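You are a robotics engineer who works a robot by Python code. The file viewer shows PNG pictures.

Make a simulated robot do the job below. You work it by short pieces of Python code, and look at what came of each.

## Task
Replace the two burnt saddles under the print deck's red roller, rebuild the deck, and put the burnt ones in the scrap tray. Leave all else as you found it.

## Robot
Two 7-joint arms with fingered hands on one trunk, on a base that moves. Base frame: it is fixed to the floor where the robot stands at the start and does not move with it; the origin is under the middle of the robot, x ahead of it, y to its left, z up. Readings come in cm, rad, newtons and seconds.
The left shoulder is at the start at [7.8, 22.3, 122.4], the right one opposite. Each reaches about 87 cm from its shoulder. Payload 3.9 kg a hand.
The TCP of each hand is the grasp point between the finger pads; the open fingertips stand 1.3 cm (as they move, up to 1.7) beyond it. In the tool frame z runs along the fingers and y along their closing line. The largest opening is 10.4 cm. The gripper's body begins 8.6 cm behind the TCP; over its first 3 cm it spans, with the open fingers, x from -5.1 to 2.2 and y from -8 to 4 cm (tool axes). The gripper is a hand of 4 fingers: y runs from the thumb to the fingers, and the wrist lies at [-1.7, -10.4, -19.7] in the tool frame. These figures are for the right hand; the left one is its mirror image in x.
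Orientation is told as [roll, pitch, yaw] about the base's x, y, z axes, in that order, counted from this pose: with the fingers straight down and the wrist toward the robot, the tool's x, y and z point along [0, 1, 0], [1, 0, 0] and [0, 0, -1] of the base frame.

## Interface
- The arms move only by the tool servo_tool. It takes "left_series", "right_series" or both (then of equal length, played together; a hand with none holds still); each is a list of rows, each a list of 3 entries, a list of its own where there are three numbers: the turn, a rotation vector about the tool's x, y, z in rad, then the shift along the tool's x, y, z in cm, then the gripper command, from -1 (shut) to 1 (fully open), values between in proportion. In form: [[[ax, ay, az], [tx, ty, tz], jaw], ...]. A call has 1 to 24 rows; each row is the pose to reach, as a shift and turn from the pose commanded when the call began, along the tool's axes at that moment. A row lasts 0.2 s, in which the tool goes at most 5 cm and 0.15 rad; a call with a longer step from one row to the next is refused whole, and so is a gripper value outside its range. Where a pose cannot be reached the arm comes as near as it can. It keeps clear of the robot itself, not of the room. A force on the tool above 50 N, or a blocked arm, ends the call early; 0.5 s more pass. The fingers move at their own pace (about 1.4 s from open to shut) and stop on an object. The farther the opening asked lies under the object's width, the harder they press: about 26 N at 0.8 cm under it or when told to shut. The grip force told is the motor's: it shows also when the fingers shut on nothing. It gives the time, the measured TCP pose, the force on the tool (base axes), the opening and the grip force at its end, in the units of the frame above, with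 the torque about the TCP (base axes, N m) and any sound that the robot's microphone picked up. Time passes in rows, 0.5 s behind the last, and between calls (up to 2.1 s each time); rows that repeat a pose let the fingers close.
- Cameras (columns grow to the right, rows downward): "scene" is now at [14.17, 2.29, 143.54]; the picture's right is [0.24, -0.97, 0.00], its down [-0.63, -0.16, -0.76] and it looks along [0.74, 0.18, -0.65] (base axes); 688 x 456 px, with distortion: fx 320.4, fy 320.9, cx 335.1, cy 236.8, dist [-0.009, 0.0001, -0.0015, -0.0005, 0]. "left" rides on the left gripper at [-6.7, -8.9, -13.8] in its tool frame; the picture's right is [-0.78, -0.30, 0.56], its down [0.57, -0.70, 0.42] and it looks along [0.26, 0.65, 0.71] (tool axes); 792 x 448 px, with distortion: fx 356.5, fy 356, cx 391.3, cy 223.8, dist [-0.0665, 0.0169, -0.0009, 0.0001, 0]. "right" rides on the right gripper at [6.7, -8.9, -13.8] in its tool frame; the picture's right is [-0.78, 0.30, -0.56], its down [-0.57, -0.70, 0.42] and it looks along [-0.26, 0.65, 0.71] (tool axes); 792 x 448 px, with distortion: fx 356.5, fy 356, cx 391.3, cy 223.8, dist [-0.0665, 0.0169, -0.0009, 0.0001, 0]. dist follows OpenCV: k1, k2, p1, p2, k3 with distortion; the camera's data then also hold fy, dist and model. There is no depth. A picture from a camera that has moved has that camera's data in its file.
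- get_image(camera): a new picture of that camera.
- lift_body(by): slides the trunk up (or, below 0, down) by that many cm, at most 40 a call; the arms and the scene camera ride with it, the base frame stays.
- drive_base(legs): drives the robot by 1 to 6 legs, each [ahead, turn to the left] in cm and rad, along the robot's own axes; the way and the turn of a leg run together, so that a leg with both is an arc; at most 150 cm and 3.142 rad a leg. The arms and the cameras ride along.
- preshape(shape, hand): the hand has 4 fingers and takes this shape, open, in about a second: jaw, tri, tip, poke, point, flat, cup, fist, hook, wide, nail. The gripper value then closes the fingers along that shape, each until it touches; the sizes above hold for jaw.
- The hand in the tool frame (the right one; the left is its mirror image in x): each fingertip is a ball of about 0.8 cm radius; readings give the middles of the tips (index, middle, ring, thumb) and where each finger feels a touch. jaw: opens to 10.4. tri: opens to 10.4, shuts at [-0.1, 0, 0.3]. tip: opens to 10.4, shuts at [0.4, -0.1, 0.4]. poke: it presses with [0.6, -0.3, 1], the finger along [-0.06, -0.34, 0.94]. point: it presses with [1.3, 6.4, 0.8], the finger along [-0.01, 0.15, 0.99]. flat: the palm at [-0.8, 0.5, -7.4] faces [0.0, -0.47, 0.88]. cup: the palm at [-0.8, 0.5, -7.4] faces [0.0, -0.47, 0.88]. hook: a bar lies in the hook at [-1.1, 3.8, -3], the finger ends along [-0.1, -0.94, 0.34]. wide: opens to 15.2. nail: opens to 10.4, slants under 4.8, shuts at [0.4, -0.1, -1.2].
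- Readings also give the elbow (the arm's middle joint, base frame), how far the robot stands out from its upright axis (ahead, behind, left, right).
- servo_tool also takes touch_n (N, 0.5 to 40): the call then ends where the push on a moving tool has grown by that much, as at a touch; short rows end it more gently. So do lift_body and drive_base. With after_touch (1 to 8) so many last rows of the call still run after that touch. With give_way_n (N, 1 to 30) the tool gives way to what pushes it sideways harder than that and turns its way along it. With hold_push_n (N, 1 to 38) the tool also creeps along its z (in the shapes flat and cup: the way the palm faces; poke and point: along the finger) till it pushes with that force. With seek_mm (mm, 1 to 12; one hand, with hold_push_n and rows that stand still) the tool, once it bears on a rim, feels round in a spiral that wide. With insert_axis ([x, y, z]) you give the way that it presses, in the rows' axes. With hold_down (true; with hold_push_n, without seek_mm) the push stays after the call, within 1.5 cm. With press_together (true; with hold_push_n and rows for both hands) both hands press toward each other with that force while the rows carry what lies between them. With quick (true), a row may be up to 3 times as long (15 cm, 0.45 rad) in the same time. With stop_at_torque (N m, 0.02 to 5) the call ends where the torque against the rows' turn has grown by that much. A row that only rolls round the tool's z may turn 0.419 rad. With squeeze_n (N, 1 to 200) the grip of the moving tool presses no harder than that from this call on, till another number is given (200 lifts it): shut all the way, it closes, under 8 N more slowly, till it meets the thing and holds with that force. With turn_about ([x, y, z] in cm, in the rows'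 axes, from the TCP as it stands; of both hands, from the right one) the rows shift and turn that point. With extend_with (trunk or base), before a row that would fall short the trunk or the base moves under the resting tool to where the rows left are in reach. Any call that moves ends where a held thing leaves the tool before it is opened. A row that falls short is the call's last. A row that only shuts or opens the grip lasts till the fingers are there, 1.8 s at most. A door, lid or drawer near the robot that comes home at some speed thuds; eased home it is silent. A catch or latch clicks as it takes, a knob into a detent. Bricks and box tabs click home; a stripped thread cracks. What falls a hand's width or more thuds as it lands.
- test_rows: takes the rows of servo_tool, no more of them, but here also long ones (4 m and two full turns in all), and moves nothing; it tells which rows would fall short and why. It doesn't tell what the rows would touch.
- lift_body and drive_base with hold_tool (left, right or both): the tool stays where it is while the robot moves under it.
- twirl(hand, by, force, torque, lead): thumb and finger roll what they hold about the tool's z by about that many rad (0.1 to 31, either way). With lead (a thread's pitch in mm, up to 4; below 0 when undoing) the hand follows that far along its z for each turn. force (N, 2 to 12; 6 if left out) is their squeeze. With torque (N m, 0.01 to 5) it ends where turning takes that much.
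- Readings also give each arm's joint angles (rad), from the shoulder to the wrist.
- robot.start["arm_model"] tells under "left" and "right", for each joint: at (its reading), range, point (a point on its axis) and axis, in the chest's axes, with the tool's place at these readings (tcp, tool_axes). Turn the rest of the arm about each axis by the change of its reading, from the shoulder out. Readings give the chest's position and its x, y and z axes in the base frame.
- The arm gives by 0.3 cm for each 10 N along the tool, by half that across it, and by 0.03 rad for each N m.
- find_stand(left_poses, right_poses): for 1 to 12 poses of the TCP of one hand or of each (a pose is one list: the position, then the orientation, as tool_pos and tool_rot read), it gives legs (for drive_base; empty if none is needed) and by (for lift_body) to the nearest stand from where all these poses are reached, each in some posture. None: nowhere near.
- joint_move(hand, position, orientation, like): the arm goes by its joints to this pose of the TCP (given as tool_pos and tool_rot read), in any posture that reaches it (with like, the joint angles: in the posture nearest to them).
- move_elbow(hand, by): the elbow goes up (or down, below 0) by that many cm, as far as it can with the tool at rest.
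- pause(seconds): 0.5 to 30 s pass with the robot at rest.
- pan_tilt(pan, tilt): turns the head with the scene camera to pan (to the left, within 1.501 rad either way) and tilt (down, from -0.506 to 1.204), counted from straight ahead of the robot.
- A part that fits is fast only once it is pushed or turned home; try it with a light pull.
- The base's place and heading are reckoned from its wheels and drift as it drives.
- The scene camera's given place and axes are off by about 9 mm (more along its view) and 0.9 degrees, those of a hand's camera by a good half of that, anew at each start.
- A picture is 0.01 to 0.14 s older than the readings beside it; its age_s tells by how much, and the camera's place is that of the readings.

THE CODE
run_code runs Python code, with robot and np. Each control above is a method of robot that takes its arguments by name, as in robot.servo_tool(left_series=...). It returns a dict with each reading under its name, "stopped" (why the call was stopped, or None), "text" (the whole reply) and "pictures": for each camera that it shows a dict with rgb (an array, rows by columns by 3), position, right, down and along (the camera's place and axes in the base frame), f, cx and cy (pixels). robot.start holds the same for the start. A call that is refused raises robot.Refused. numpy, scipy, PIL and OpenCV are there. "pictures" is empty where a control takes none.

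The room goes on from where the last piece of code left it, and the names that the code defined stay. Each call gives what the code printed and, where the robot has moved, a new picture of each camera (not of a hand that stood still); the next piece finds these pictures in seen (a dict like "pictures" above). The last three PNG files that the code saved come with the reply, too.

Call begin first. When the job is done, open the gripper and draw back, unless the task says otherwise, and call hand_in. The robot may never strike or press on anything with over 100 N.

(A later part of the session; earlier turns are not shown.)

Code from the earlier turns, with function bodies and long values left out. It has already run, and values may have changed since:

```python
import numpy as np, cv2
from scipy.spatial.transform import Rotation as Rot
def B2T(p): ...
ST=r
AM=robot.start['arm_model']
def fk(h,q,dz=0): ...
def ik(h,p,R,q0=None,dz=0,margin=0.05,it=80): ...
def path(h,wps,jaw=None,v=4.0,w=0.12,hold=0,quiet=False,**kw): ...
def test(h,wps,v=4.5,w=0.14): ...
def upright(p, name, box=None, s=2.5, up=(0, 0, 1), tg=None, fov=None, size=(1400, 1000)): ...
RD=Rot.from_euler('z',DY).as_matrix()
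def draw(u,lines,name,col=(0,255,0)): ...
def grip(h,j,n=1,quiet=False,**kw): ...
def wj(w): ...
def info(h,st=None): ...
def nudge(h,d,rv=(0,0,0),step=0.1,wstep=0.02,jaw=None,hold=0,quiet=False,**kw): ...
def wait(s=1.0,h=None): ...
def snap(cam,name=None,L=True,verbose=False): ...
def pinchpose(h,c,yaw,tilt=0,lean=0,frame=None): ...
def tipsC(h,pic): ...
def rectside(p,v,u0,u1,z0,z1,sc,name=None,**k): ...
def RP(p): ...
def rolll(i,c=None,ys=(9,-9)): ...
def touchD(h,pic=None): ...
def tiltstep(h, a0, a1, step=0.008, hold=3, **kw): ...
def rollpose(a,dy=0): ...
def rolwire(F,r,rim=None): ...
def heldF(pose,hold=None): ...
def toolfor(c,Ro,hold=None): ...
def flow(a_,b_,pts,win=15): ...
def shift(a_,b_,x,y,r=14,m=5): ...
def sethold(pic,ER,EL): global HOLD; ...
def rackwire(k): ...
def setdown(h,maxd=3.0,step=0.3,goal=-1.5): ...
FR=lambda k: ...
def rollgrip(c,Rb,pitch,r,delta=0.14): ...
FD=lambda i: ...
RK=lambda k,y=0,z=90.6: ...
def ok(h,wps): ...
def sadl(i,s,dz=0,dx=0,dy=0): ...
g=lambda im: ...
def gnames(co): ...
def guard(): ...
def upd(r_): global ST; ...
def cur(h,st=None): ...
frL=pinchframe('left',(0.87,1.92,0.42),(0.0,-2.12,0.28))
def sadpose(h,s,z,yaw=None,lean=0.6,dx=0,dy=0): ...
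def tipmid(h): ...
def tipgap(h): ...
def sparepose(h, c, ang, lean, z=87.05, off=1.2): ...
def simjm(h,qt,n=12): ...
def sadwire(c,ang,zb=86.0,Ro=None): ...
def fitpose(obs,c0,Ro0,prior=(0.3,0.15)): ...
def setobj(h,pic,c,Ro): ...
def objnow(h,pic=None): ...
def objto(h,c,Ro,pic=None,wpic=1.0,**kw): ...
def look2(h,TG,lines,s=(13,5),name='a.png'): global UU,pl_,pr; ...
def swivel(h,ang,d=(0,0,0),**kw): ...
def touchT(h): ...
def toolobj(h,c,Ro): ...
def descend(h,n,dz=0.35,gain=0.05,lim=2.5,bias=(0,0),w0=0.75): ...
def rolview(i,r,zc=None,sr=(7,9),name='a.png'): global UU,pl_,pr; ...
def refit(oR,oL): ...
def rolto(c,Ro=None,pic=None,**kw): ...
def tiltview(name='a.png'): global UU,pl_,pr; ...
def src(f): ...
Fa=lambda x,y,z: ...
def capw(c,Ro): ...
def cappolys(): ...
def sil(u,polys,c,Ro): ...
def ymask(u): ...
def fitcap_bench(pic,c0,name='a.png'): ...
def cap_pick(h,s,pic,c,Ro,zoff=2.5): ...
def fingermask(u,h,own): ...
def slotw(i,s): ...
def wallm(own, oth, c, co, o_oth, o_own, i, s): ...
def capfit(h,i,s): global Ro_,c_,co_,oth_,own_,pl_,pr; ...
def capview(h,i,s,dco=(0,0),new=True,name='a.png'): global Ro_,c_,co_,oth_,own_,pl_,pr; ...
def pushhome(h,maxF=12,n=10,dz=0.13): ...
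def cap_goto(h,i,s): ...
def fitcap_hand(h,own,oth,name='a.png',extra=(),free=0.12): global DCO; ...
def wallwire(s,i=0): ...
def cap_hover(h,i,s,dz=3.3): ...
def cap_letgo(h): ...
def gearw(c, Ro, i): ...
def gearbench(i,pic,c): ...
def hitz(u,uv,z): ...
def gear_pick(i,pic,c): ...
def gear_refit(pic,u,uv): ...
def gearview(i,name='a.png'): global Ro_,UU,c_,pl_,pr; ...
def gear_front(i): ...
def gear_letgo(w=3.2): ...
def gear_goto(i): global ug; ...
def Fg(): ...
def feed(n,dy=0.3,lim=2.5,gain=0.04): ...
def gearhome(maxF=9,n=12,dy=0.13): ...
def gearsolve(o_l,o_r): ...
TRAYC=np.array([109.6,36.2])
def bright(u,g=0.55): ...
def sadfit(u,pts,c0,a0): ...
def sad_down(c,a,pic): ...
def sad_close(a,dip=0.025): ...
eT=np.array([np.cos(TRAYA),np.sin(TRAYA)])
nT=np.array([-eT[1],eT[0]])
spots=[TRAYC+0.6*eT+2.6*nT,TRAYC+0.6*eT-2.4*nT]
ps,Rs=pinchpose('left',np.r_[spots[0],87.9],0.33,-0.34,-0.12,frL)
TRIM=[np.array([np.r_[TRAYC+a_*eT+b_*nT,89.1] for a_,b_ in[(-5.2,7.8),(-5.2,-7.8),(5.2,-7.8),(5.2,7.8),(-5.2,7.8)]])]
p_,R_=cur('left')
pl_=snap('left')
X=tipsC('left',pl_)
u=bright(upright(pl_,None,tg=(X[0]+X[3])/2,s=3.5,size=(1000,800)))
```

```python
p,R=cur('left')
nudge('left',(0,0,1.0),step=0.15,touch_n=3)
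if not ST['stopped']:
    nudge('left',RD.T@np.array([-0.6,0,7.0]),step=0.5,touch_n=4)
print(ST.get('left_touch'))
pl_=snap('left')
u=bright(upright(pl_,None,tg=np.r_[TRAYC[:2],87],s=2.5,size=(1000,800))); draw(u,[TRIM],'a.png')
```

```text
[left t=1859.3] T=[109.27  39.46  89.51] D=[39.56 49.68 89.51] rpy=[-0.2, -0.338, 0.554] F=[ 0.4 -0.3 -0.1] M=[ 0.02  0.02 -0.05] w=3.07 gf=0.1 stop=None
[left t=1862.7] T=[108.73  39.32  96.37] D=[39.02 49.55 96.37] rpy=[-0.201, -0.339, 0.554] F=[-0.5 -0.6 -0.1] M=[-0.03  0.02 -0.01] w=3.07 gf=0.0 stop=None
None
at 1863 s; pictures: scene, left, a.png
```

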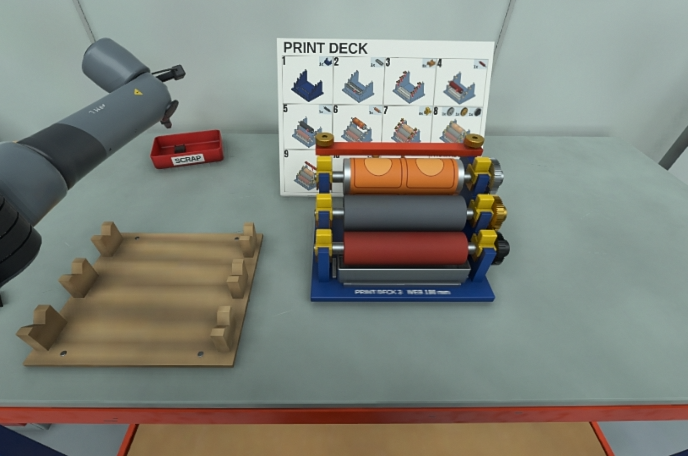

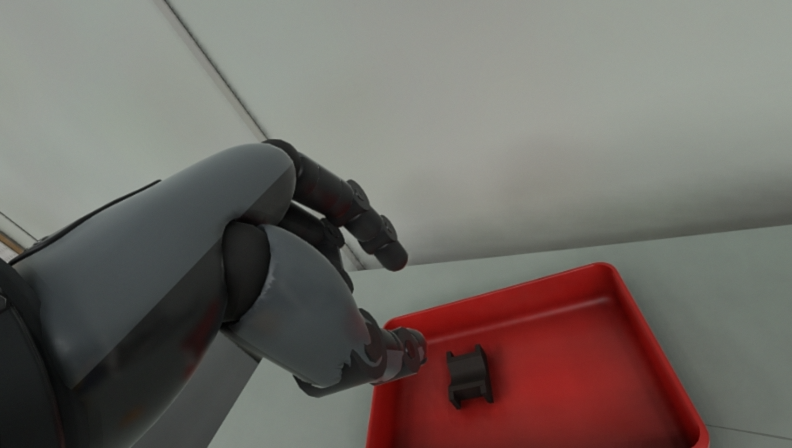

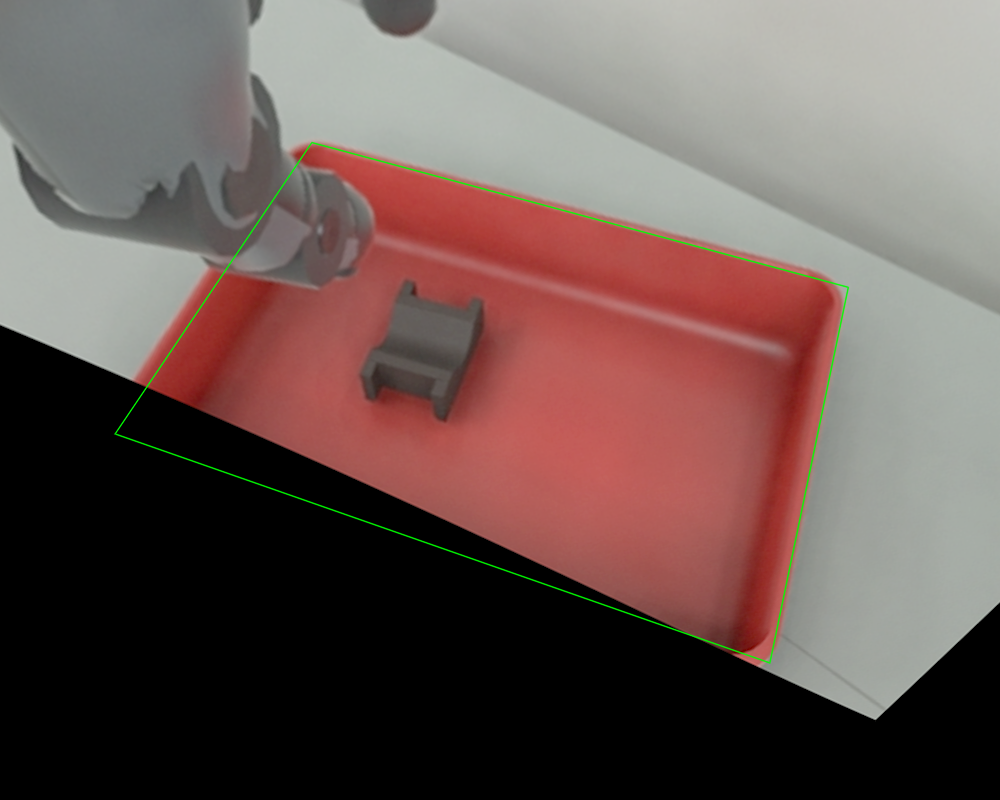

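```python
ps,Rs=pinchpose('left',np.r_[spots[1],87.9],0.33,-0.34,-0.12,frL); print(ps, ok('left',[(ps+[-1,0,8],Rs),(ps+[0,0,3.5],Rs),(ps+[0,0,-0.3],Rs)]))
path('left',[((104,38.5,100),Rs)],v=1.5)
upd(robot.lift_body(by=22)); info('left'); info('right')
pk,Rk=pinchpose('left',[64,51.7,87.1],0.77,0,0.1,frL)
wps=[((84,44,114),Rs),(pk+[-3,-10,22],Rk),(pk+[0,0,9],Rk)]
print(pk,ok('left',wps))
print(B2T(ST['left_elbow']) if 'left_elbow' in ST else [k for k in ST.keys()])
```

```text
[110.57  34.48  88.18] True
[left t=1864.2] T=[103.94  38.42  99.97] D=[34.22 48.69 99.97] rpy=[-0.2, -0.343, 0.564] F=[-0.   0.2 -0.1] M=[-0.01  0.   -0.03] w=3.07 gf=0.1 stop=None
[left t=1867.5] T=[103.95  38.52 121.96] D=[ 34.24  48.79 121.96] rpy=[-0.199, -0.341, 0.566] F=[-0.1 -0.2  0.3] M=[ 0.02 -0.02 -0.04] w=3.07 gf=0.1 stop=None
[right t=1867.5] T=[ 60.17 -41.9  130.02] D=[-10.22 -31.26 130.02] rpy=[0.199, -0.197, 0.205] F=[-0.  -0.4  0.9] M=[0.04 0.02 0.01] w=3.61 gf=0.0 stop=None
[63.71 51.99 87.49] True
[ 53.37  40.81 129.57]
at 1867 s; pictures: scene, right, left
```

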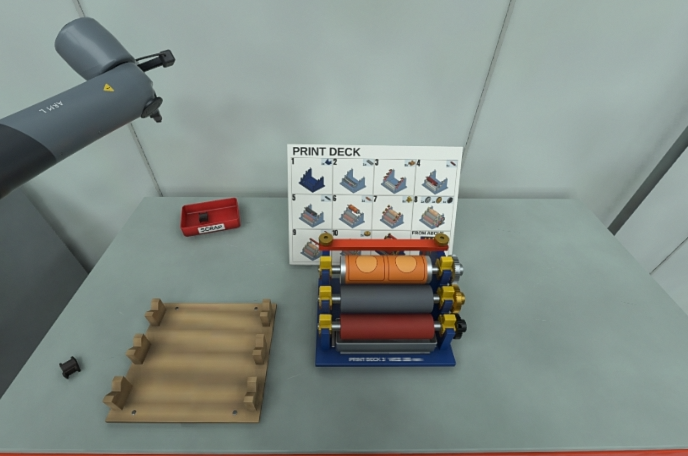

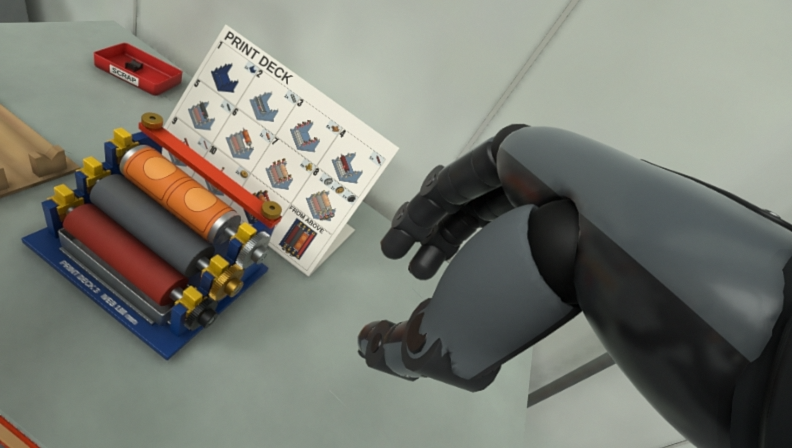

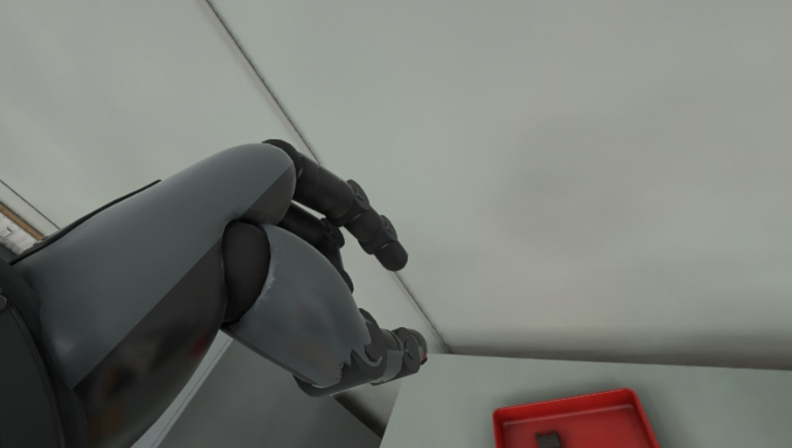

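```python
path('left',wps,jaw=wj(4.6),v=2.5)
assert not ST['stopped']
if ok('left',[(pk+[0,0,4],Rk)]): path('left',[(pk+[0,0,4],Rk)],v=1.0,hold=2,touch_n=5)
pl_=snap('left'); X=tipsC('left',pl_); print(X[0],X[3])
c0=np.array([64,51.7])
u=bright(upright(pl_,None,tg=np.r_[c0,87],s=5,size=(1000,800))); draw(u,sadwire(c0,0.77),'a.png')
```

```text
>> left hand out of reach, approached as far as the arm can: row 4 (row 4: joint 2, 4 at its end (1 is at the shoulder); short by 1.1 cm and 0.017 rad)
[left t=1872.4] T=[ 66.43  42.58 110.36] D=[ -3.24  53.17 110.36] rpy=[0.003, -0.111, 0.868] F=[0.5 0.4 0. ] M=[-0.01  0.    0.02] w=4.25 gf=0.0 stop=None
[left t=1881.5] T=[63.73 52.14 91.59] D=[-5.87 62.75 91.59] rpy=[0.094, -0.054, 0.978] F=[-0.2 -0.1 -1. ] Fm=[-0.03  0.1  -0.03] M=[ 0.02 -0.05 -0.03] w=4.25 gf=0.1 stop=None
[66.17 54.11 91.27] [61.97 49.37 91.05]
at 1882 s; pictures: scene, left, a.png
```

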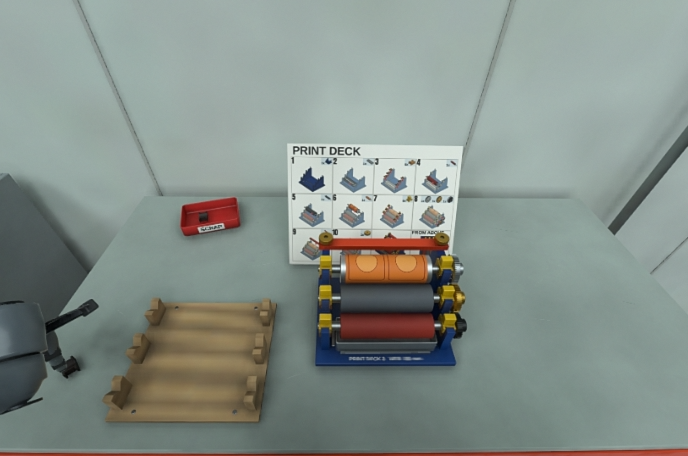

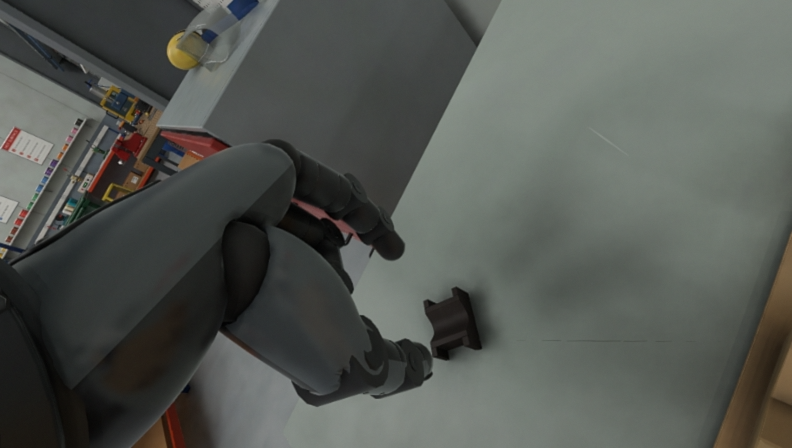

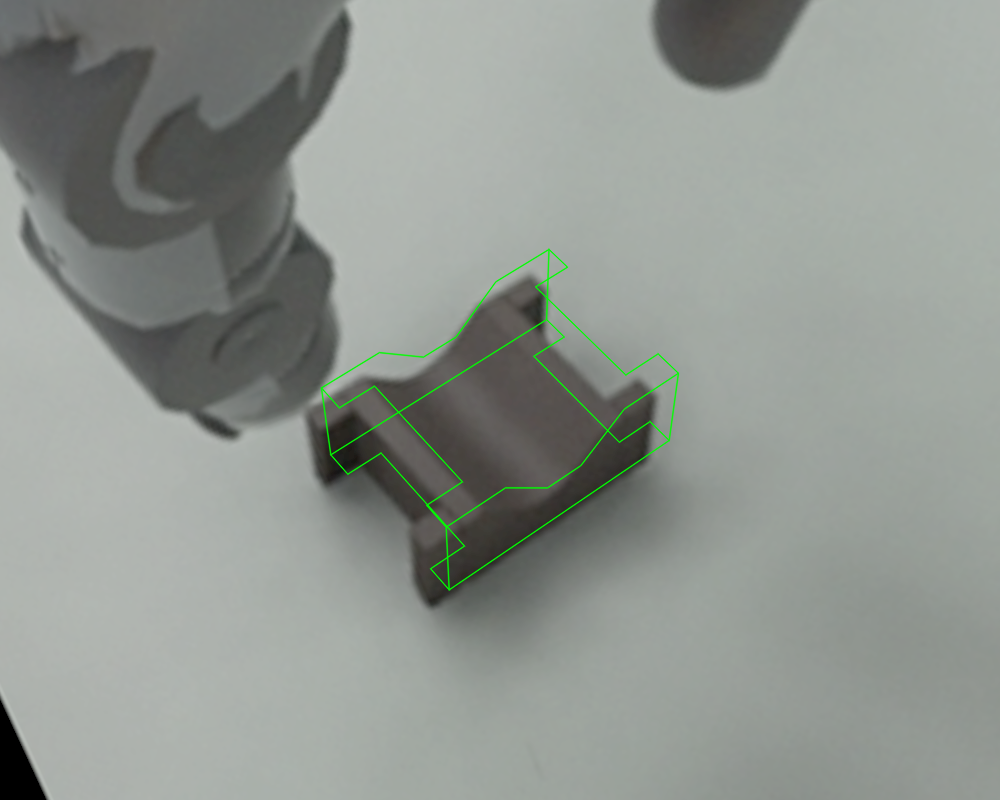

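```python
cS,aS=sadfit(u,[(307,410),(531,274),(431,607),(647,459)],c0,0.77)
pl_=sad_down(cS,aS,pl_)
```

```text
[63.824, 51.383, 0.773] [-6. -1.  0. -7. -0.  5.  6.  1.]
[65.97 53.76 88.53] [61.76 49.03 88.27]
   >> stopped in row 3 (left hand): the force on the tool changed by as much as was asked; the commanded pose now lies on the row's line, as far along as the tool got
[left t=1891.2] T=[63.42 51.9  87.5 ] D=[-6.17 62.52 87.5 ] rpy=[0.089, -0.058, 0.978] F=[0.  0.8 0.9] Fm=[-0.27 -0.04  0.7 ] M=[-0.02 -0.01  0.01] w=4.6 gf=0.1 stop=None
[]
[65.96 53.84 87.2 ] [61.86 49.16 87.  ] [0.09 0.11]
at 1891 s; pictures: scene, left, a.png
```

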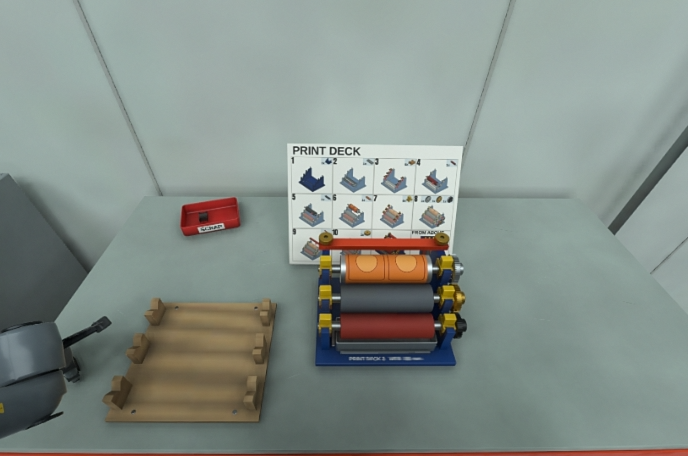

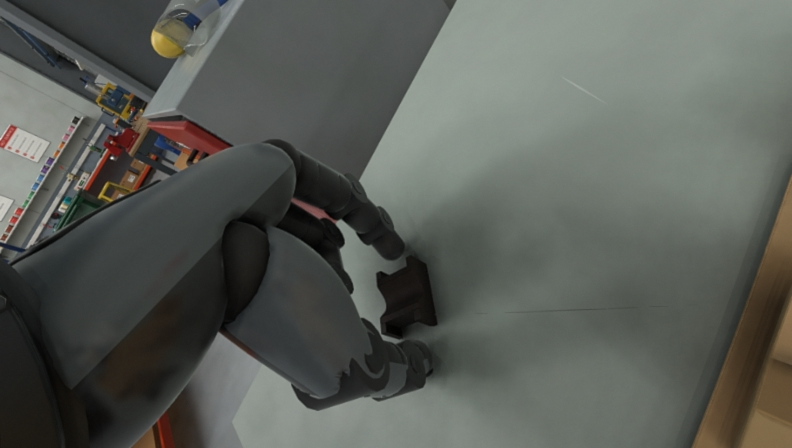

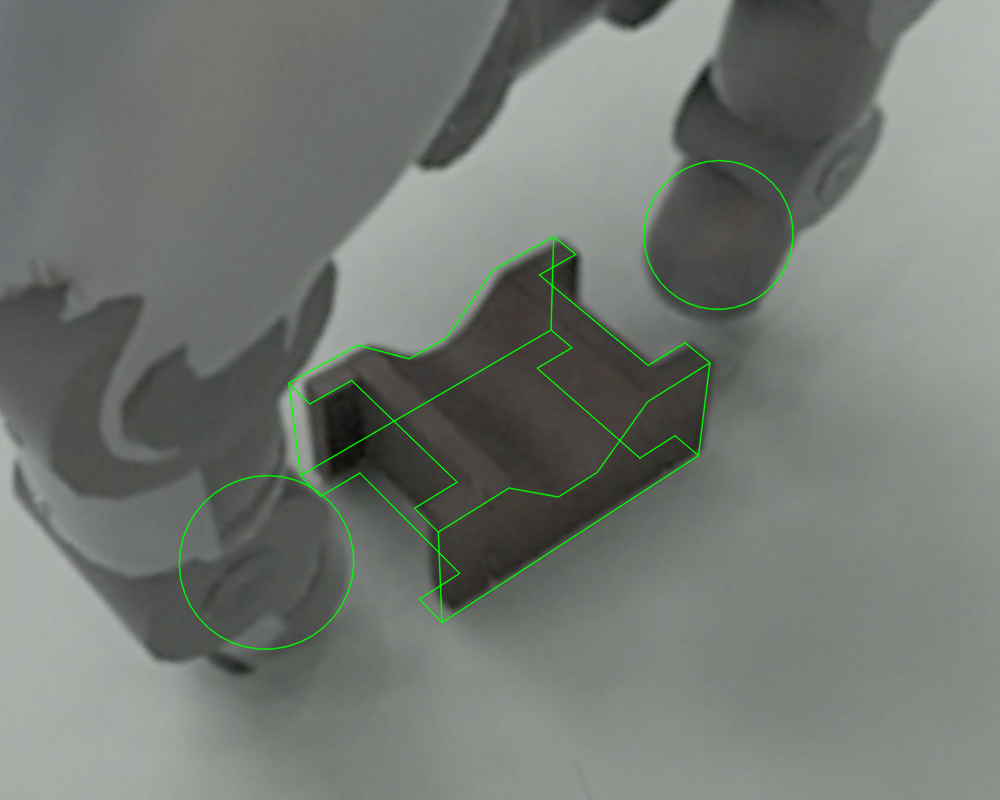

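```python
pl_=sad_close(aS)
```

```text
[left t=1892.6] T=[63.42 51.78 87.63] D=[-6.18 62.39 87.63] rpy=[0.092, -0.031, 0.98] F=[ 0.5 -0.9  0. ] Fm=[0.15 0.22 0.14] M=[-0.   -0.01 -0.01] w=3.89 gf=0.0 stop=None
[left t=1895.1] T=[63.55 51.9  87.47] D=[-6.05 62.51 87.47] rpy=[0.089, -0.034, 0.978] F=[ 0.3 -0.1  0. ] Fm=[ 0.13  0.02 -0.07] M=[-0.02  0.01  0.  ] w=2.05 gf=7.5 stop=None
[left t=1896.0] T=[63.53 51.9  87.49] D=[-6.07 62.51 87.49] rpy=[0.09, -0.032, 0.98] F=[0.4 0.4 0.6] Fm=[ 0.14 -0.04  0.4 ] M=[ 0.02 -0.02 -0.01] w=1.77 gf=13.2 stop=None
   tips [[-0.84, 1.41, 0.41], [1.15, -0.31, -5.71], [3.02, -0.53, -6.35], [0.12, -2.04, 0.33]]
[array([64.58, 52.3 , 87.04]), None, None, array([62.82, 50.64, 87.22])] 3.5819687324151785
[64.95 52.55 86.98] [62.24 50.21 87.04]
[left t=1900.2] T=[63.46 51.85 90.23] D=[-6.14 62.47 90.23] rpy=[0.093, -0.032, 0.98] F=[ 0.4 -0.  -1.1] Fm=[ 0.24 -0.11 -0.58] M=[-0.01 -0.01  0.  ] w=1.78 gf=13.6 stop=None
3.504283093587046 [[-0.74, 0.89, 0.45], None, None, [-0.18, -1.35, 0.25]]
at 1900 s; pictures: scene, left, a.png
```

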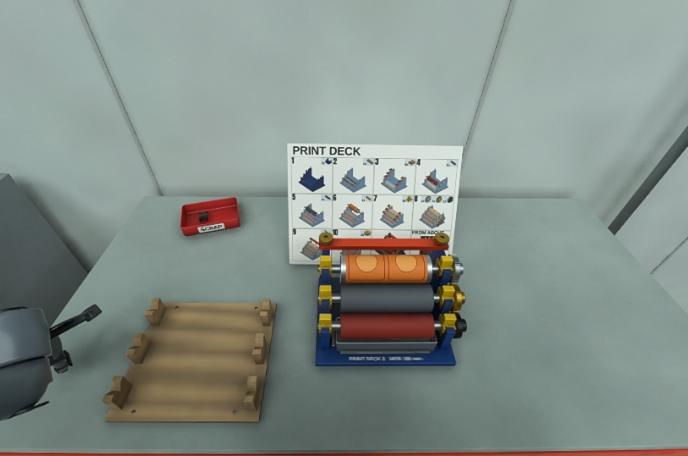

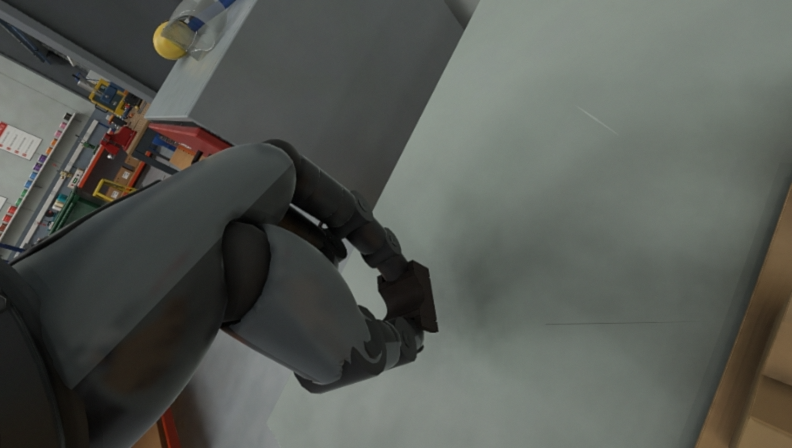

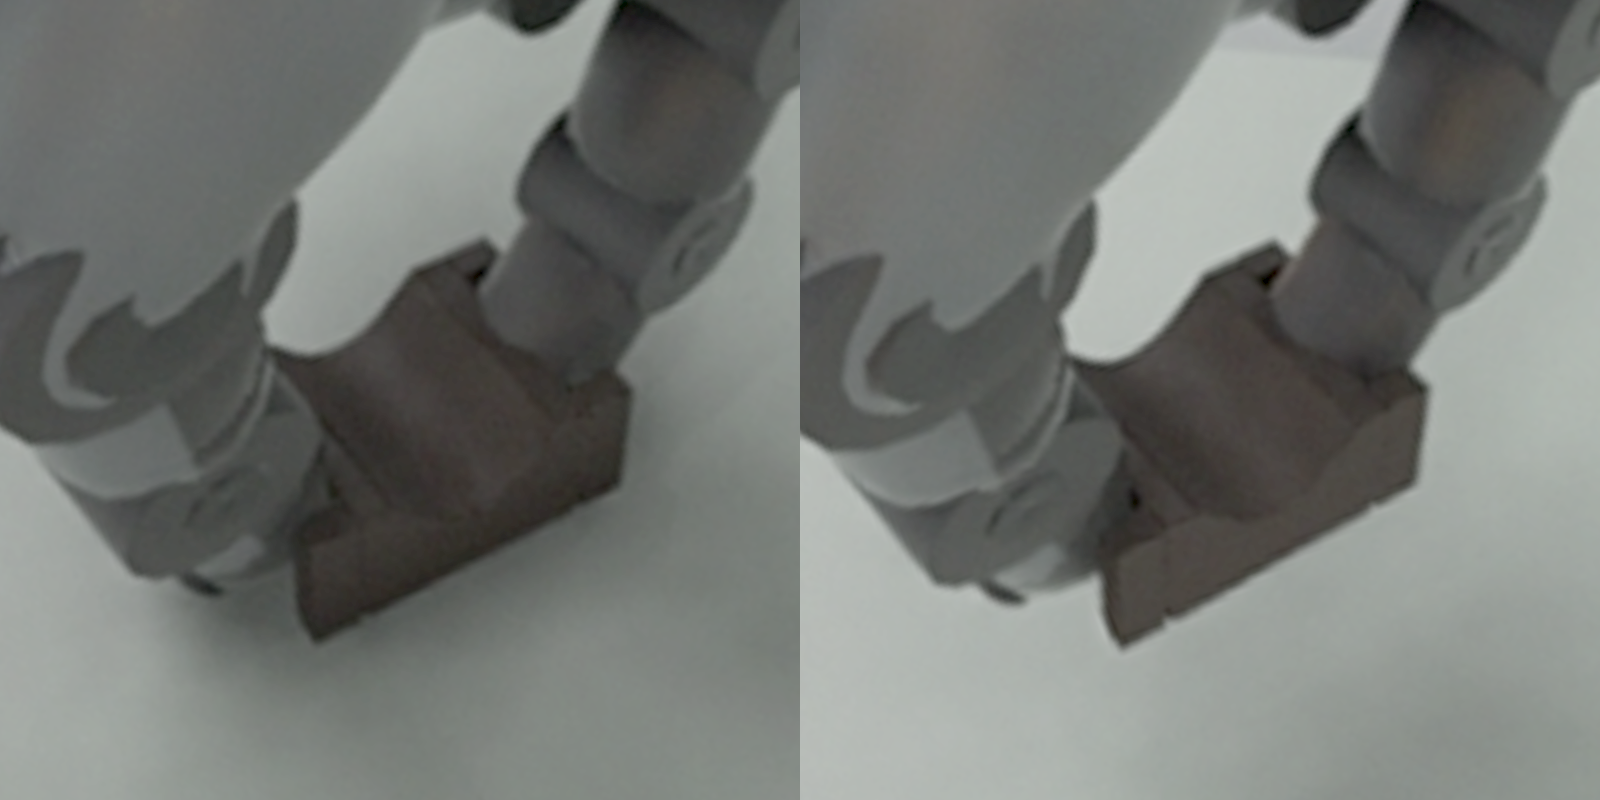

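```python
p,R=cur('left')
wps=[(p+[0,0,10],R),((84,44,112),Rs),((104,37,122),Rs)]
if ok('left',wps):
    path('left',wps,v=1.8,w=0.08)
    print(tipgap('left'),ST.get('left_touch'),B2T(ST['left_elbow']))
```

```text
>> left hand out of reach, approached as far as the arm can: row 13 (row 13: joint 1, 2 at its end (1 is at the shoulder); short by 1.6 cm and 0.0 rad)
[left t=1907.0] T=[ 96.83  39.43 118.36] D=[ 27.12  49.76 118.36] rpy=[-0.199, -0.34, 0.562] F=[ 0.3 -0.2 -0.1] M=[0.01 0.02 0.02] w=1.78 gf=13.0 stop=None
3.504283093587046 [[-0.7, 0.89, 0.49], None, None, [-0.12, -1.4, 0.31]] [ 46.34  39.88 141.65]
at 1907 s; pictures: scene, left
```

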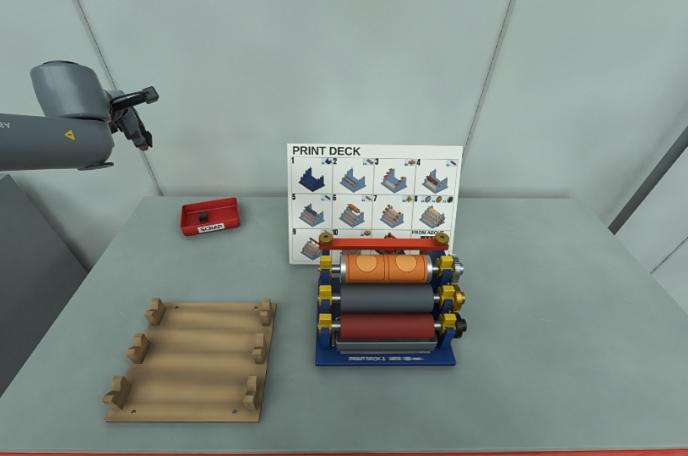

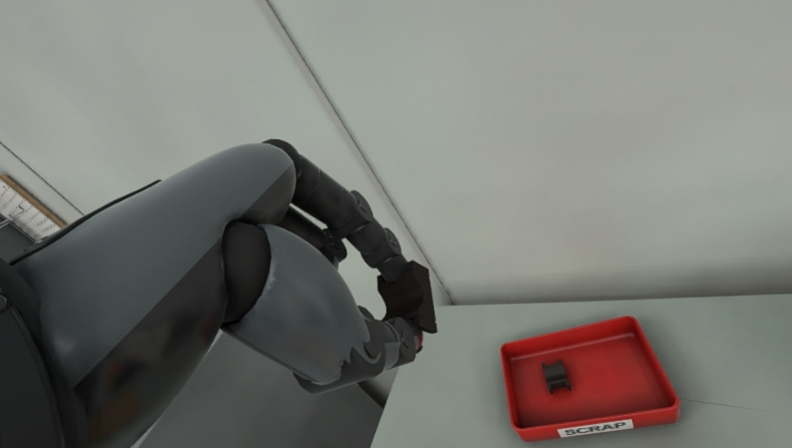

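```python
print(ST['left_joints'] if 'left_joints' in ST else [k for k in ST.keys()])
upd(robot.move_elbow(hand='left',by=-10)); info('left'); print(B2T(ST['left_elbow']),tipgap('left'),ST['text'][:400])
print(ok('left',[((104,37,122),Rs)]))
```

```text
['stopped', 'text', 't', 'left_tool_pos', 'left_tool_rot', 'left_ft_force', 'left_wrist_torque', 'left_grip_width', 'left_grip_force', 'left_shape', 'left_fingertips', 'left_touch', 'left_joint angles', 'left_elbow', 'left hand out of reach, approached as far as the arm can', 'right_tool_pos', 'right_tool_rot', 'right_ft_force', 'right_wrist_torque', 'right_grip_width', 'right_grip_force', 'right_shape', 'right_fingertips', 'right_joint angles', 'right_elbow', "left joints allow a turn about the tool's z of", 'trunk travel left (down, up)', 'robot x, y, heading', 'stands out', 'chest position', 'chest axes', 'head pan, tilt', 'stops so far', 'pictures']
   >> left hand out of reach, approached as far as the arm can: row 1
[left t=1907.5] T=[ 96.84  39.44 118.34] D=[ 27.14  49.77 118.34] rpy=[-0.199, -0.342, 0.561] F=[ 0.6 -0.2 -1.3] M=[-0.03  0.01  0.02] w=1.78 gf=12.6 stop=None
[ 46.34  39.88 141.65] 3.504283093587046 t: 1907.5
left_tool_pos: [82.17, 64.67, 118.34]
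left_tool_rot: [-0.199, -0.342, 0.841]
left_ft_force: [0.6, 0.0, -1.3]
left_wrist_torque: [-0.03, 0.0, 0.02]
left_grip_width: 1.78
left_grip_force: 12.6
left_shape: tip
left_fingertips: [[-0.84, 1.41, 0.41], [1.15, -0.33, -5.8], [3.02, -0.53, -6.35], [0.0, -1.99, 0.29]]
left_touch: [[-0.7, 0.93, 0.42], -, -, [-0.12, -1.4, 0.31]]
left_joint angles: [-
left hand would fall short: row 1 (row 1: joint 1, 2 at its end (1 is at the shoulder); short by 8.4 cm and 0.0 rad; another posture of the arm reaches the last pose; with extend_with the robot looks for a place from which the rows are in reach)
False
at 1908 s; pictures: scene
```

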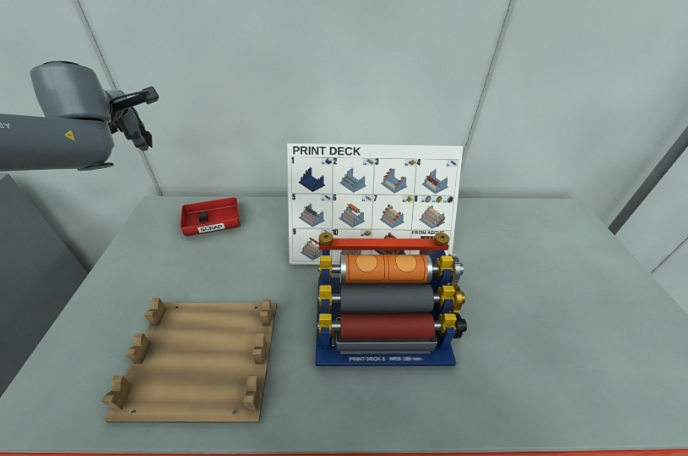

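```python
w_=[((89,43,114.5),Rs)]
if ok('left',w_):
    path('left',w_,v=1.5); print(ST['left_joint angles'],B2T(ST['left_elbow']))
    upd(robot.move_elbow(hand='left',by=-10)); info('left'); print(ST['left_joint angles'],B2T(ST['left_elbow']),tipgap('left'))
    print(ok('left',[((104,37,122),Rs)]))
```

```text
[left t=1909.4] T=[ 89.22  43.08 114.42] D=[ 19.55  53.48 114.42] rpy=[-0.203, -0.334, 0.556] F=[ 0.6 -1.3 -0.9] M=[-0.02 -0.03 -0.01] w=1.77 gf=12.5 stop=None
[-0.97, 2.32, 0.55, 1.738, 0.658, -0.524, 2.019] [ 40.4   44.77 142.06]
   >> left hand out of reach, approached as far as the arm can: row 1
[left t=1910.1] T=[ 89.24  43.11 114.41] D=[ 19.56  53.5  114.41] rpy=[-0.202, -0.332, 0.555] F=[-0.4  0.9 -0.6] M=[ 0.01 -0.   -0.03] w=1.77 gf=12.6 stop=None
[-1.084, 2.281, 0.696, 1.731, 0.668, -0.564, 1.948] [ 39.93  45.13 141.12] 3.504283093587046
left hand would fall short: row 1 (row 1: joint 1, 2 at its end (1 is at the shoulder); short by 8.0 cm and 0.0 rad; another posture of the arm reaches the last pose; with extend_with the robot looks for a place from which the rows are in reach)
False
at 1910 s; pictures: scene, left
```

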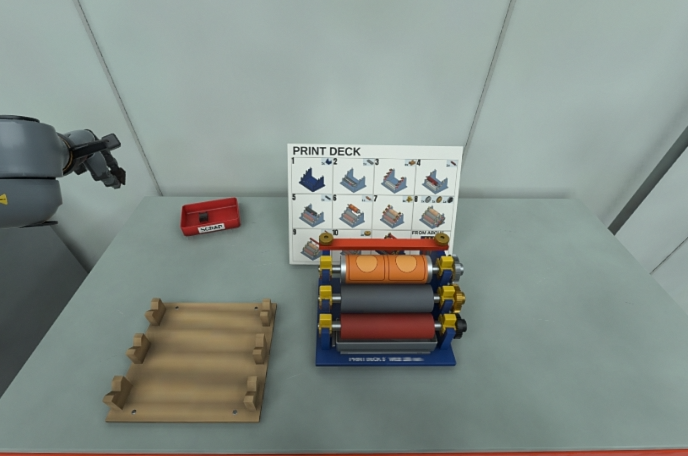

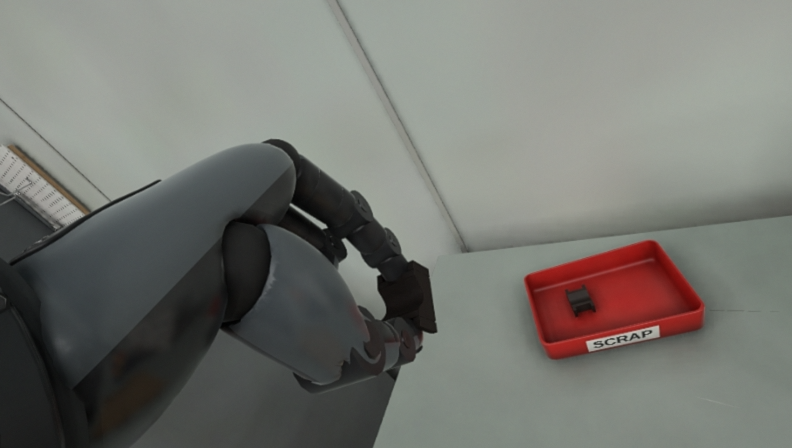

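```python
qc=np.array(ST['left_joint angles'])
rng=np.random.default_rng(1); rg=np.array(AM['left']['range'])
def sols(p,R,n=120,dz=0):
    out=[]
    for k in range(n):
        q,e1,e2=ik('left',p,R,q0=rng.uniform(rg[:,0],rg[:,1]),dz=dz,margin=0.1)
        if e1<0.1 and e2<0.01 and not any(np.abs(q-o).max()<0.3 for o in out): out.append(q)
    return out
def dev(q0,q1):
    P=[fk('left',q0+(q1-q0)*s) for s in np.linspace(0,1,21)]
    a,b=P[0][0],P[-1][0]
    dd=[np.linalg.norm(p[0]-(a+(b-a)*s)) for p,s in zip(P,np.linspace(0,1,21))]
    an=[np.linalg.norm(Rot.from_matrix(p[1]@P[0][1].T).as_rotvec()) for p in P]
    return round(max(dd),1),round(max(an),2),round(min(p[0][2] for p in P),1),round(min(p[2][3:,2].min() for p in P),1)
for tgt in [(104,37,122),(89,43,114.5),(72,46,112)]:
    print(tgt)
    for q in sorted(sols(np.array(tgt,float),Rs),key=lambda q:np.abs(q-qc).max())[:14]:
        print(' ',q.round(2).tolist(),fk('left',q)[2][3].round(0),dev(qc,q))
```

```text
(104, 37, 122)
  [1.04, 0.55, -0.16, 1.07, 0.14, -1.18, 0.75] [ 57.  32. 120.] (np.float64(44.9), np.float64(0.69), np.float64(114.6), np.float64(116.3))
  [1.07, 0.78, -0.52, 1.13, 0.42, -1.13, 0.97] [ 55.  37. 123.] (np.float64(40.1), np.float64(0.62), np.float64(114.6), np.float64(119.8))
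  [1.24, 0.11, 0.63, 0.95, -0.51, -1.08, 0.33] [ 59.  20. 121.] (np.float64(58.8), np.float64(0.97), np.float64(114.6), np.float64(113.3))
  [1.26, 1.02, -1.03, 1.2, 0.72, -0.99, 1.22] [ 54.  40. 129.] (np.float64(35.5), np.float64(0.56), np.float64(114.6), np.float64(124.8))
  [1.37, 0.02, 0.94, 0.92, -0.74, -1.0, 0.21] [ 59.  18. 124.] (np.float64(65.3), np.float64(1.12), np.float64(114.6), np.float64(113.6))
  [1.42, -0.04, 1.35, 1.21, 2.41, 0.98, 2.87] [ 59.  16. 124.] (np.float64(76.9), np.float64(3.12), np.float64(114.6), np.float64(113.3))
  [1.47, 1.11, -1.43, 1.23, 0.88, -0.87, 1.37] [ 53.  40. 134.] (np.float64(33.6), np.float64(0.55), np.float64(112.8), np.float64(124.4))
  [1.52, -0.03, 1.29, 0.89, -1.0, -0.89, 0.11] [ 59.  15. 128.] (np.float64(73.0), np.float64(1.3), np.float64(113.6), np.float64(114.7))
  [1.72, -0.03, 1.73, 0.86, -1.32, -0.74, 0.03] [ 59.  14. 132.] (np.float64(83.1), np.float64(1.54), np.float64(110.9), np.float64(116.6))
  [1.84, 1.1, -2.06, 1.26, 1.09, -0.66, 1.57] [ 53.  38. 140.] (np.float64(31.7), np.float64(0.6), np.float64(106.9), np.float64(119.1))
  [1.96, 0.09, 2.34, 0.86, -1.9, -0.5, 0.05] [ 58.  15. 138.] (np.float64(97.1), np.float64(1.92), np.float64(104.4), np.float64(116.1))
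  [2.04, 0.11, 2.46, 1.26, 1.87, 0.44, 2.38] [ 58.  15. 140.] (np.float64(100.8), np.float64(3.05), np.float64(106.7), np.float64(117.7))
  [2.04, 0.98, -2.47, 1.26, 1.24, -0.48, 1.71] [ 53.  35. 144.] (np.float64(31.2), np.float64(0.69), np.float64(100.3), np.float64(113.0))
  [1.68, 1.08, -1.66, 0.86, -1.8, 0.73, -2.2] [ 54.  38. 138.] (np.float64(31.4), np.float64(3.03), np.float64(114.6), np.float64(124.6))
(89, 43, 114.5)
  [-1.05, 2.29, 0.65, 1.74, 0.64, -0.56, 1.98] [ 40.  45. 141.] (np.float64(0.0), np.float64(0.01), np.float64(114.5), np.float64(125.9))
  [-0.81, 2.42, 0.31, 1.75, 0.58, -0.44, 2.22] [ 41.  43. 144.] (np.float64(0.8), np.float64(0.01), np.float64(114.2), np.float64(125.6))
  [0.39, 1.06, -0.2, 1.82, 0.43, -1.17, 1.09] [ 41.  46. 116.] (np.float64(23.1), np.float64(0.36), np.float64(114.2), np.float64(116.1))
  [0.54, 1.45, -0.59, 1.86, 0.58, -0.96, 1.43] [ 39.  50. 126.] (np.float64(18.3), np.float64(0.29), np.float64(114.5), np.float64(125.4))
  [0.44, 0.61, 0.08, 1.78, 0.18, -1.31, 0.7] [ 44.  38. 108.] (np.float64(29.4), np.float64(0.46), np.float64(113.4), np.float64(108.3))
  [0.92, 1.63, -1.11, 1.89, 0.6, -0.83, 1.63] [ 39.  50. 133.] (np.float64(17.5), np.float64(0.27), np.float64(114.5), np.float64(125.9))
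  [0.63, 0.15, 0.41, 1.73, -0.14, -1.35, 0.27] [ 49.  26. 107.] (np.float64(37.4), np.float64(0.61), np.float64(113.0), np.float64(105.6))
  [0.87, -0.13, 0.75, 1.7, -0.38, -1.28, -0.05] [ 53.  17. 111.] (np.float64(45.5), np.float64(0.78), np.float64(113.3), np.float64(106.0))
  [1.42, 1.67, -1.7, 1.89, 0.58, -0.74, 1.77] [ 40.  49. 136.] (np.float64(18.7), np.float64(0.3), np.float64(114.1), np.float64(125.4))
  [1.18, -0.29, 1.44, 1.86, 2.76, 1.18, 2.47] [ 55.  12. 116.] (np.float64(69.8), np.float64(3.12), np.float64(112.0), np.float64(107.8))
  [1.73, 1.66, -2.06, 1.88, 0.55, -0.69, 1.86] [ 40.  48. 139.] (np.float64(19.5), np.float64(0.32), np.float64(113.3), np.float64(124.6))
  [1.79, -0.26, 2.13, 1.88, 2.61, 0.92, 2.0] [ 57.   8. 130.] (np.float64(87.0), np.float64(3.07), np.float64(108.3), np.float64(114.2))
  [1.9, -0.17, 2.03, 1.62, -0.89, -0.83, -0.82] [ 57.   9. 135.] (np.float64(81.2), np.float64(1.62), np.float64(109.8), np.float64(116.3))
  [2.03, 1.6, -2.44, 1.87, 0.52, -0.62, 1.99] [ 41.  47. 141.] (np.float64(20.0), np.float64(0.35), np.float64(111.5), np.float64(122.9))
(72, 46, 112)
  [-1.04, 1.53, 0.68, 2.28, 0.41, -0.76, 1.63] [ 22.  51. 132.] (np.float64(2.5), np.float64(0.03), np.float64(111.7), np.float64(123.4))
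  [-0.58, 1.25, 0.41, 2.32, 0.47, -0.96, 1.28] [ 22.  50. 122.] (np.float64(7.1), np.float64(0.1), np.float64(112.0), np.float64(121.1))
  [-0.3, 0.88, 0.34, 2.33, 0.42, -1.19, 0.92] [ 24.  45. 111.] (np.float64(12.7), np.float64(0.2), np.float64(112.0), np.float64(110.7))
  [0.14, 2.46, -0.86, 2.23, -0.25, -0.38, 2.87] [ 29.  42. 149.] (np.float64(3.2), np.float64(0.15), np.float64(112.0), np.float64(123.4))
  [0.54, 2.3, -1.16, 2.3, 0.03, -0.46, 2.39] [ 26.  46. 145.] (np.float64(3.3), np.float64(0.18), np.float64(112.0), np.float64(123.4))
  [0.07, 0.29, 0.44, 2.31, 0.19, -1.47, 0.36] [ 34.  32. 101.] (np.float64(21.4), np.float64(0.36), np.float64(112.0), np.float64(101.0))
  [0.9, 2.25, -1.48, 2.34, 0.15, -0.53, 2.14] [ 25.  47. 142.] (np.float64(6.7), np.float64(0.22), np.float64(112.0), np.float64(123.4))
  [0.36, -0.05, 0.62, 2.28, -0.03, -1.55, -0.02] [ 42.  22. 102.] (np.float64(28.0), np.float64(0.5), np.float64(112.0), np.float64(101.1))
  [1.3, 2.24, -1.84, 2.35, 0.22, -0.58, 1.95] [ 23.  48. 139.] (np.float64(10.8), np.float64(0.27), np.float64(112.0), np.float64(123.4))
  [0.74, -0.29, 0.94, 2.26, -0.25, -1.54, -0.39] [ 49.  14. 108.] (np.float64(38.0), np.float64(0.72), np.float64(112.0), np.float64(103.1))
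  [0.18, 2.42, -0.55, 2.15, -2.4, 0.39, -1.15] [ 29.  43. 149.] (np.float64(15.0), np.float64(3.06), np.float64(111.6), np.float64(122.7))
  [2.03, 2.35, -2.47, 2.35, 0.32, -0.72, 1.6] [ 22.  49. 132.] (np.float64(21.1), np.float64(0.45), np.float64(112.0), np.float64(123.4))
  [2.02, -0.09, 2.12, 2.16, -0.71, -1.17, -1.36] [ 56.  10. 139.] (np.float64(78.5), np.float64(1.7), np.float64(109.7), np.float64(118.4))
  [0.89, 2.23, -1.14, 2.15, -2.25, 0.51, -1.62] [ 26.  47. 143.] (np.float64(14.0), np.float64(3.02), np.float64(112.0), np.float64(123.4))
at 1910 s; pictures: none, as the robot has not moved
```

```python
w_=[((71,46,112),Rs)]
if ok('left',w_):
    path('left',w_,v=1.5); print(ST['left_joint angles'],B2T(ST['left_elbow']))
    e=B2T(ST['left_elbow'])[2]
    upd(robot.move_elbow(hand='left',by=float(119-e))); info('left'); print(ST['left_joint angles'],B2T(ST['left_elbow']),tipgap('left'))
    print(ok('left',[((84,44,114),Rs),((104,37,122),Rs)]))
```

```text
[left t=1913.1] T=[ 70.94  45.86 112.17] D=[  1.29  56.41 112.17] rpy=[-0.199, -0.34, 0.556] F=[-0.1 -0.8 -0.4] M=[-0.02 -0.   -0.02] w=1.77 gf=13.1 stop=None
[-0.862, 1.398, 0.586, 2.335, 0.463, -0.845, 1.457] [ 20.1   50.36 126.87]
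[left t=1914.2] T=[ 70.97  45.9  112.12] D=[  1.32  56.46 112.12] rpy=[-0.198, -0.342, 0.561] F=[ 0.4  0.9 -0.9] M=[0.02 0.03 0.01] w=1.77 gf=12.8 stop=None
[-0.59, 1.192, 0.424, 2.353, 0.463, -0.993, 1.237] [ 20.63  49.37 120.16] 3.504283093587046
True
at 1914 s; pictures: scene, left
```

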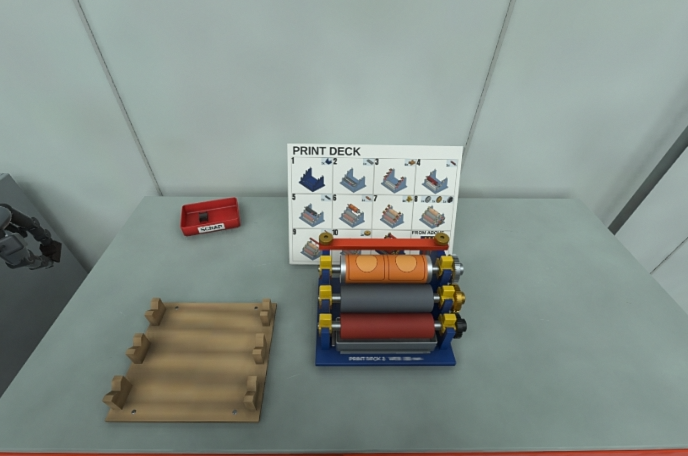

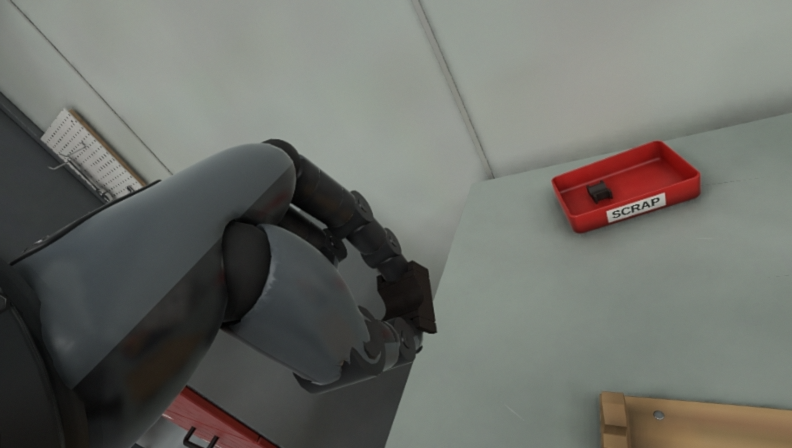

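```python
path('left',[((84,44,114),Rs),((104,37,122),Rs)],v=1.8)
print(ST['left_joint angles'],B2T(ST['left_elbow']),tipgap('left'),ST['chest position'],B2T(ST['right_elbow']))
```

```text
[left t=1918.9] T=[103.94  36.67 121.94] D=[ 34.21  46.94 121.94] rpy=[-0.197, -0.342, 0.552] F=[-0.4  0.1 -0.1] M=[-0.   -0.01  0.05] w=1.68 gf=13.1 stop=None
[1.112, 0.874, -0.682, 1.164, 0.522, -1.096, 1.059] [ 54.9   38.21 124.48] 3.532138162643132 [21.32, 5.91, 128.07] [ 27.95 -49.39 117.05]
at 1919 s; pictures: scene, left
```

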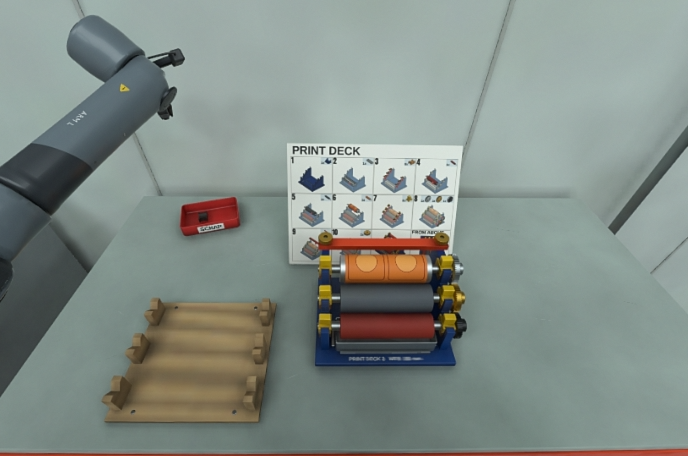

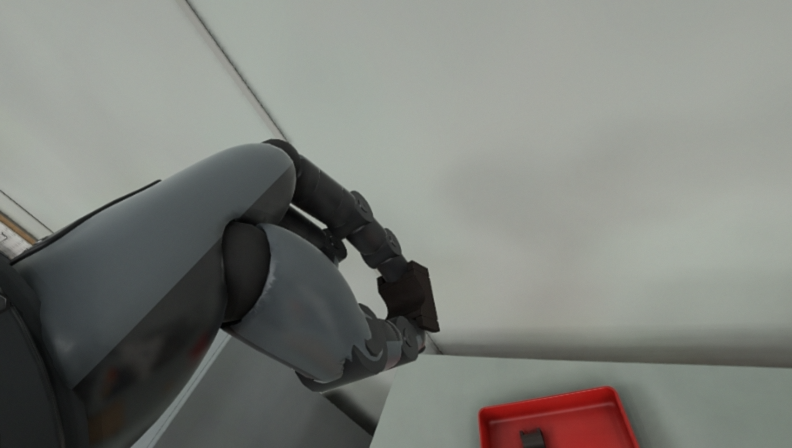

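```python
upd(robot.move_elbow(hand='left',by=6)); print(B2T(ST['left_elbow']))
upd(robot.lift_body(by=-21.8)); info('left'); info('right'); print(B2T(ST['left_elbow']),tipgap('left'),ST['chest position'])
w_=[(ps+[-1,0,8],Rs),(ps+[0,0,3.5],Rs)]
if ok('left',w_+[(ps+[0,0,-0.3],Rs)]):
    path('left',w_,v=1.0,hold=2,touch_n=4); print(B2T(ST['left_elbow']),tipgap('left'))
pl_=snap('left'); X=tipsC('left',pl_); print(X[0],X[3])
u=bright(upright(pl_,None,tg=np.r_[spots[1],88],s=2.8,size=(1000,800))); draw(u,[TRIM],'a.png')
```

```text
[ 53.58  40.41 130.66]
[left t=1923.4] T=[103.91  36.82 100.19] D=[ 34.18  47.09 100.19] rpy=[-0.198, -0.347, 0.554] F=[ 0.6 -0.4 -0.8] M=[ 0.03  0.   -0.02] w=1.56 gf=13.1 stop=None
[right t=1923.4] T=[ 60.12 -41.91 108.45] D=[-10.28 -31.26 108.45] rpy=[0.199, -0.199, 0.205] F=[-0.3  0.2 -0.7] M=[-0.03 -0.01  0.02] w=3.61 gf=0.2 stop=None
[ 53.44  40.37 108.87] 3.4647510733095963 [21.09, 6.11, 106.31]
[left t=1928.8] T=[110.63  34.37  91.49] D=[40.88 44.58 91.49] rpy=[-0.206, -0.339, 0.556] F=[-1.1  0.4  0. ] Fm=[-0.16  0.08 -0.42] M=[-0.01 -0.03 -0.02] w=1.56 gf=13.0 stop=None
[ 58.66  30.54 105.22] 3.4791521955786875
[112.16  34.41  91.88] [109.03  33.51  90.65]
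at 1929 s; pictures: scene, right, left, a.png
```

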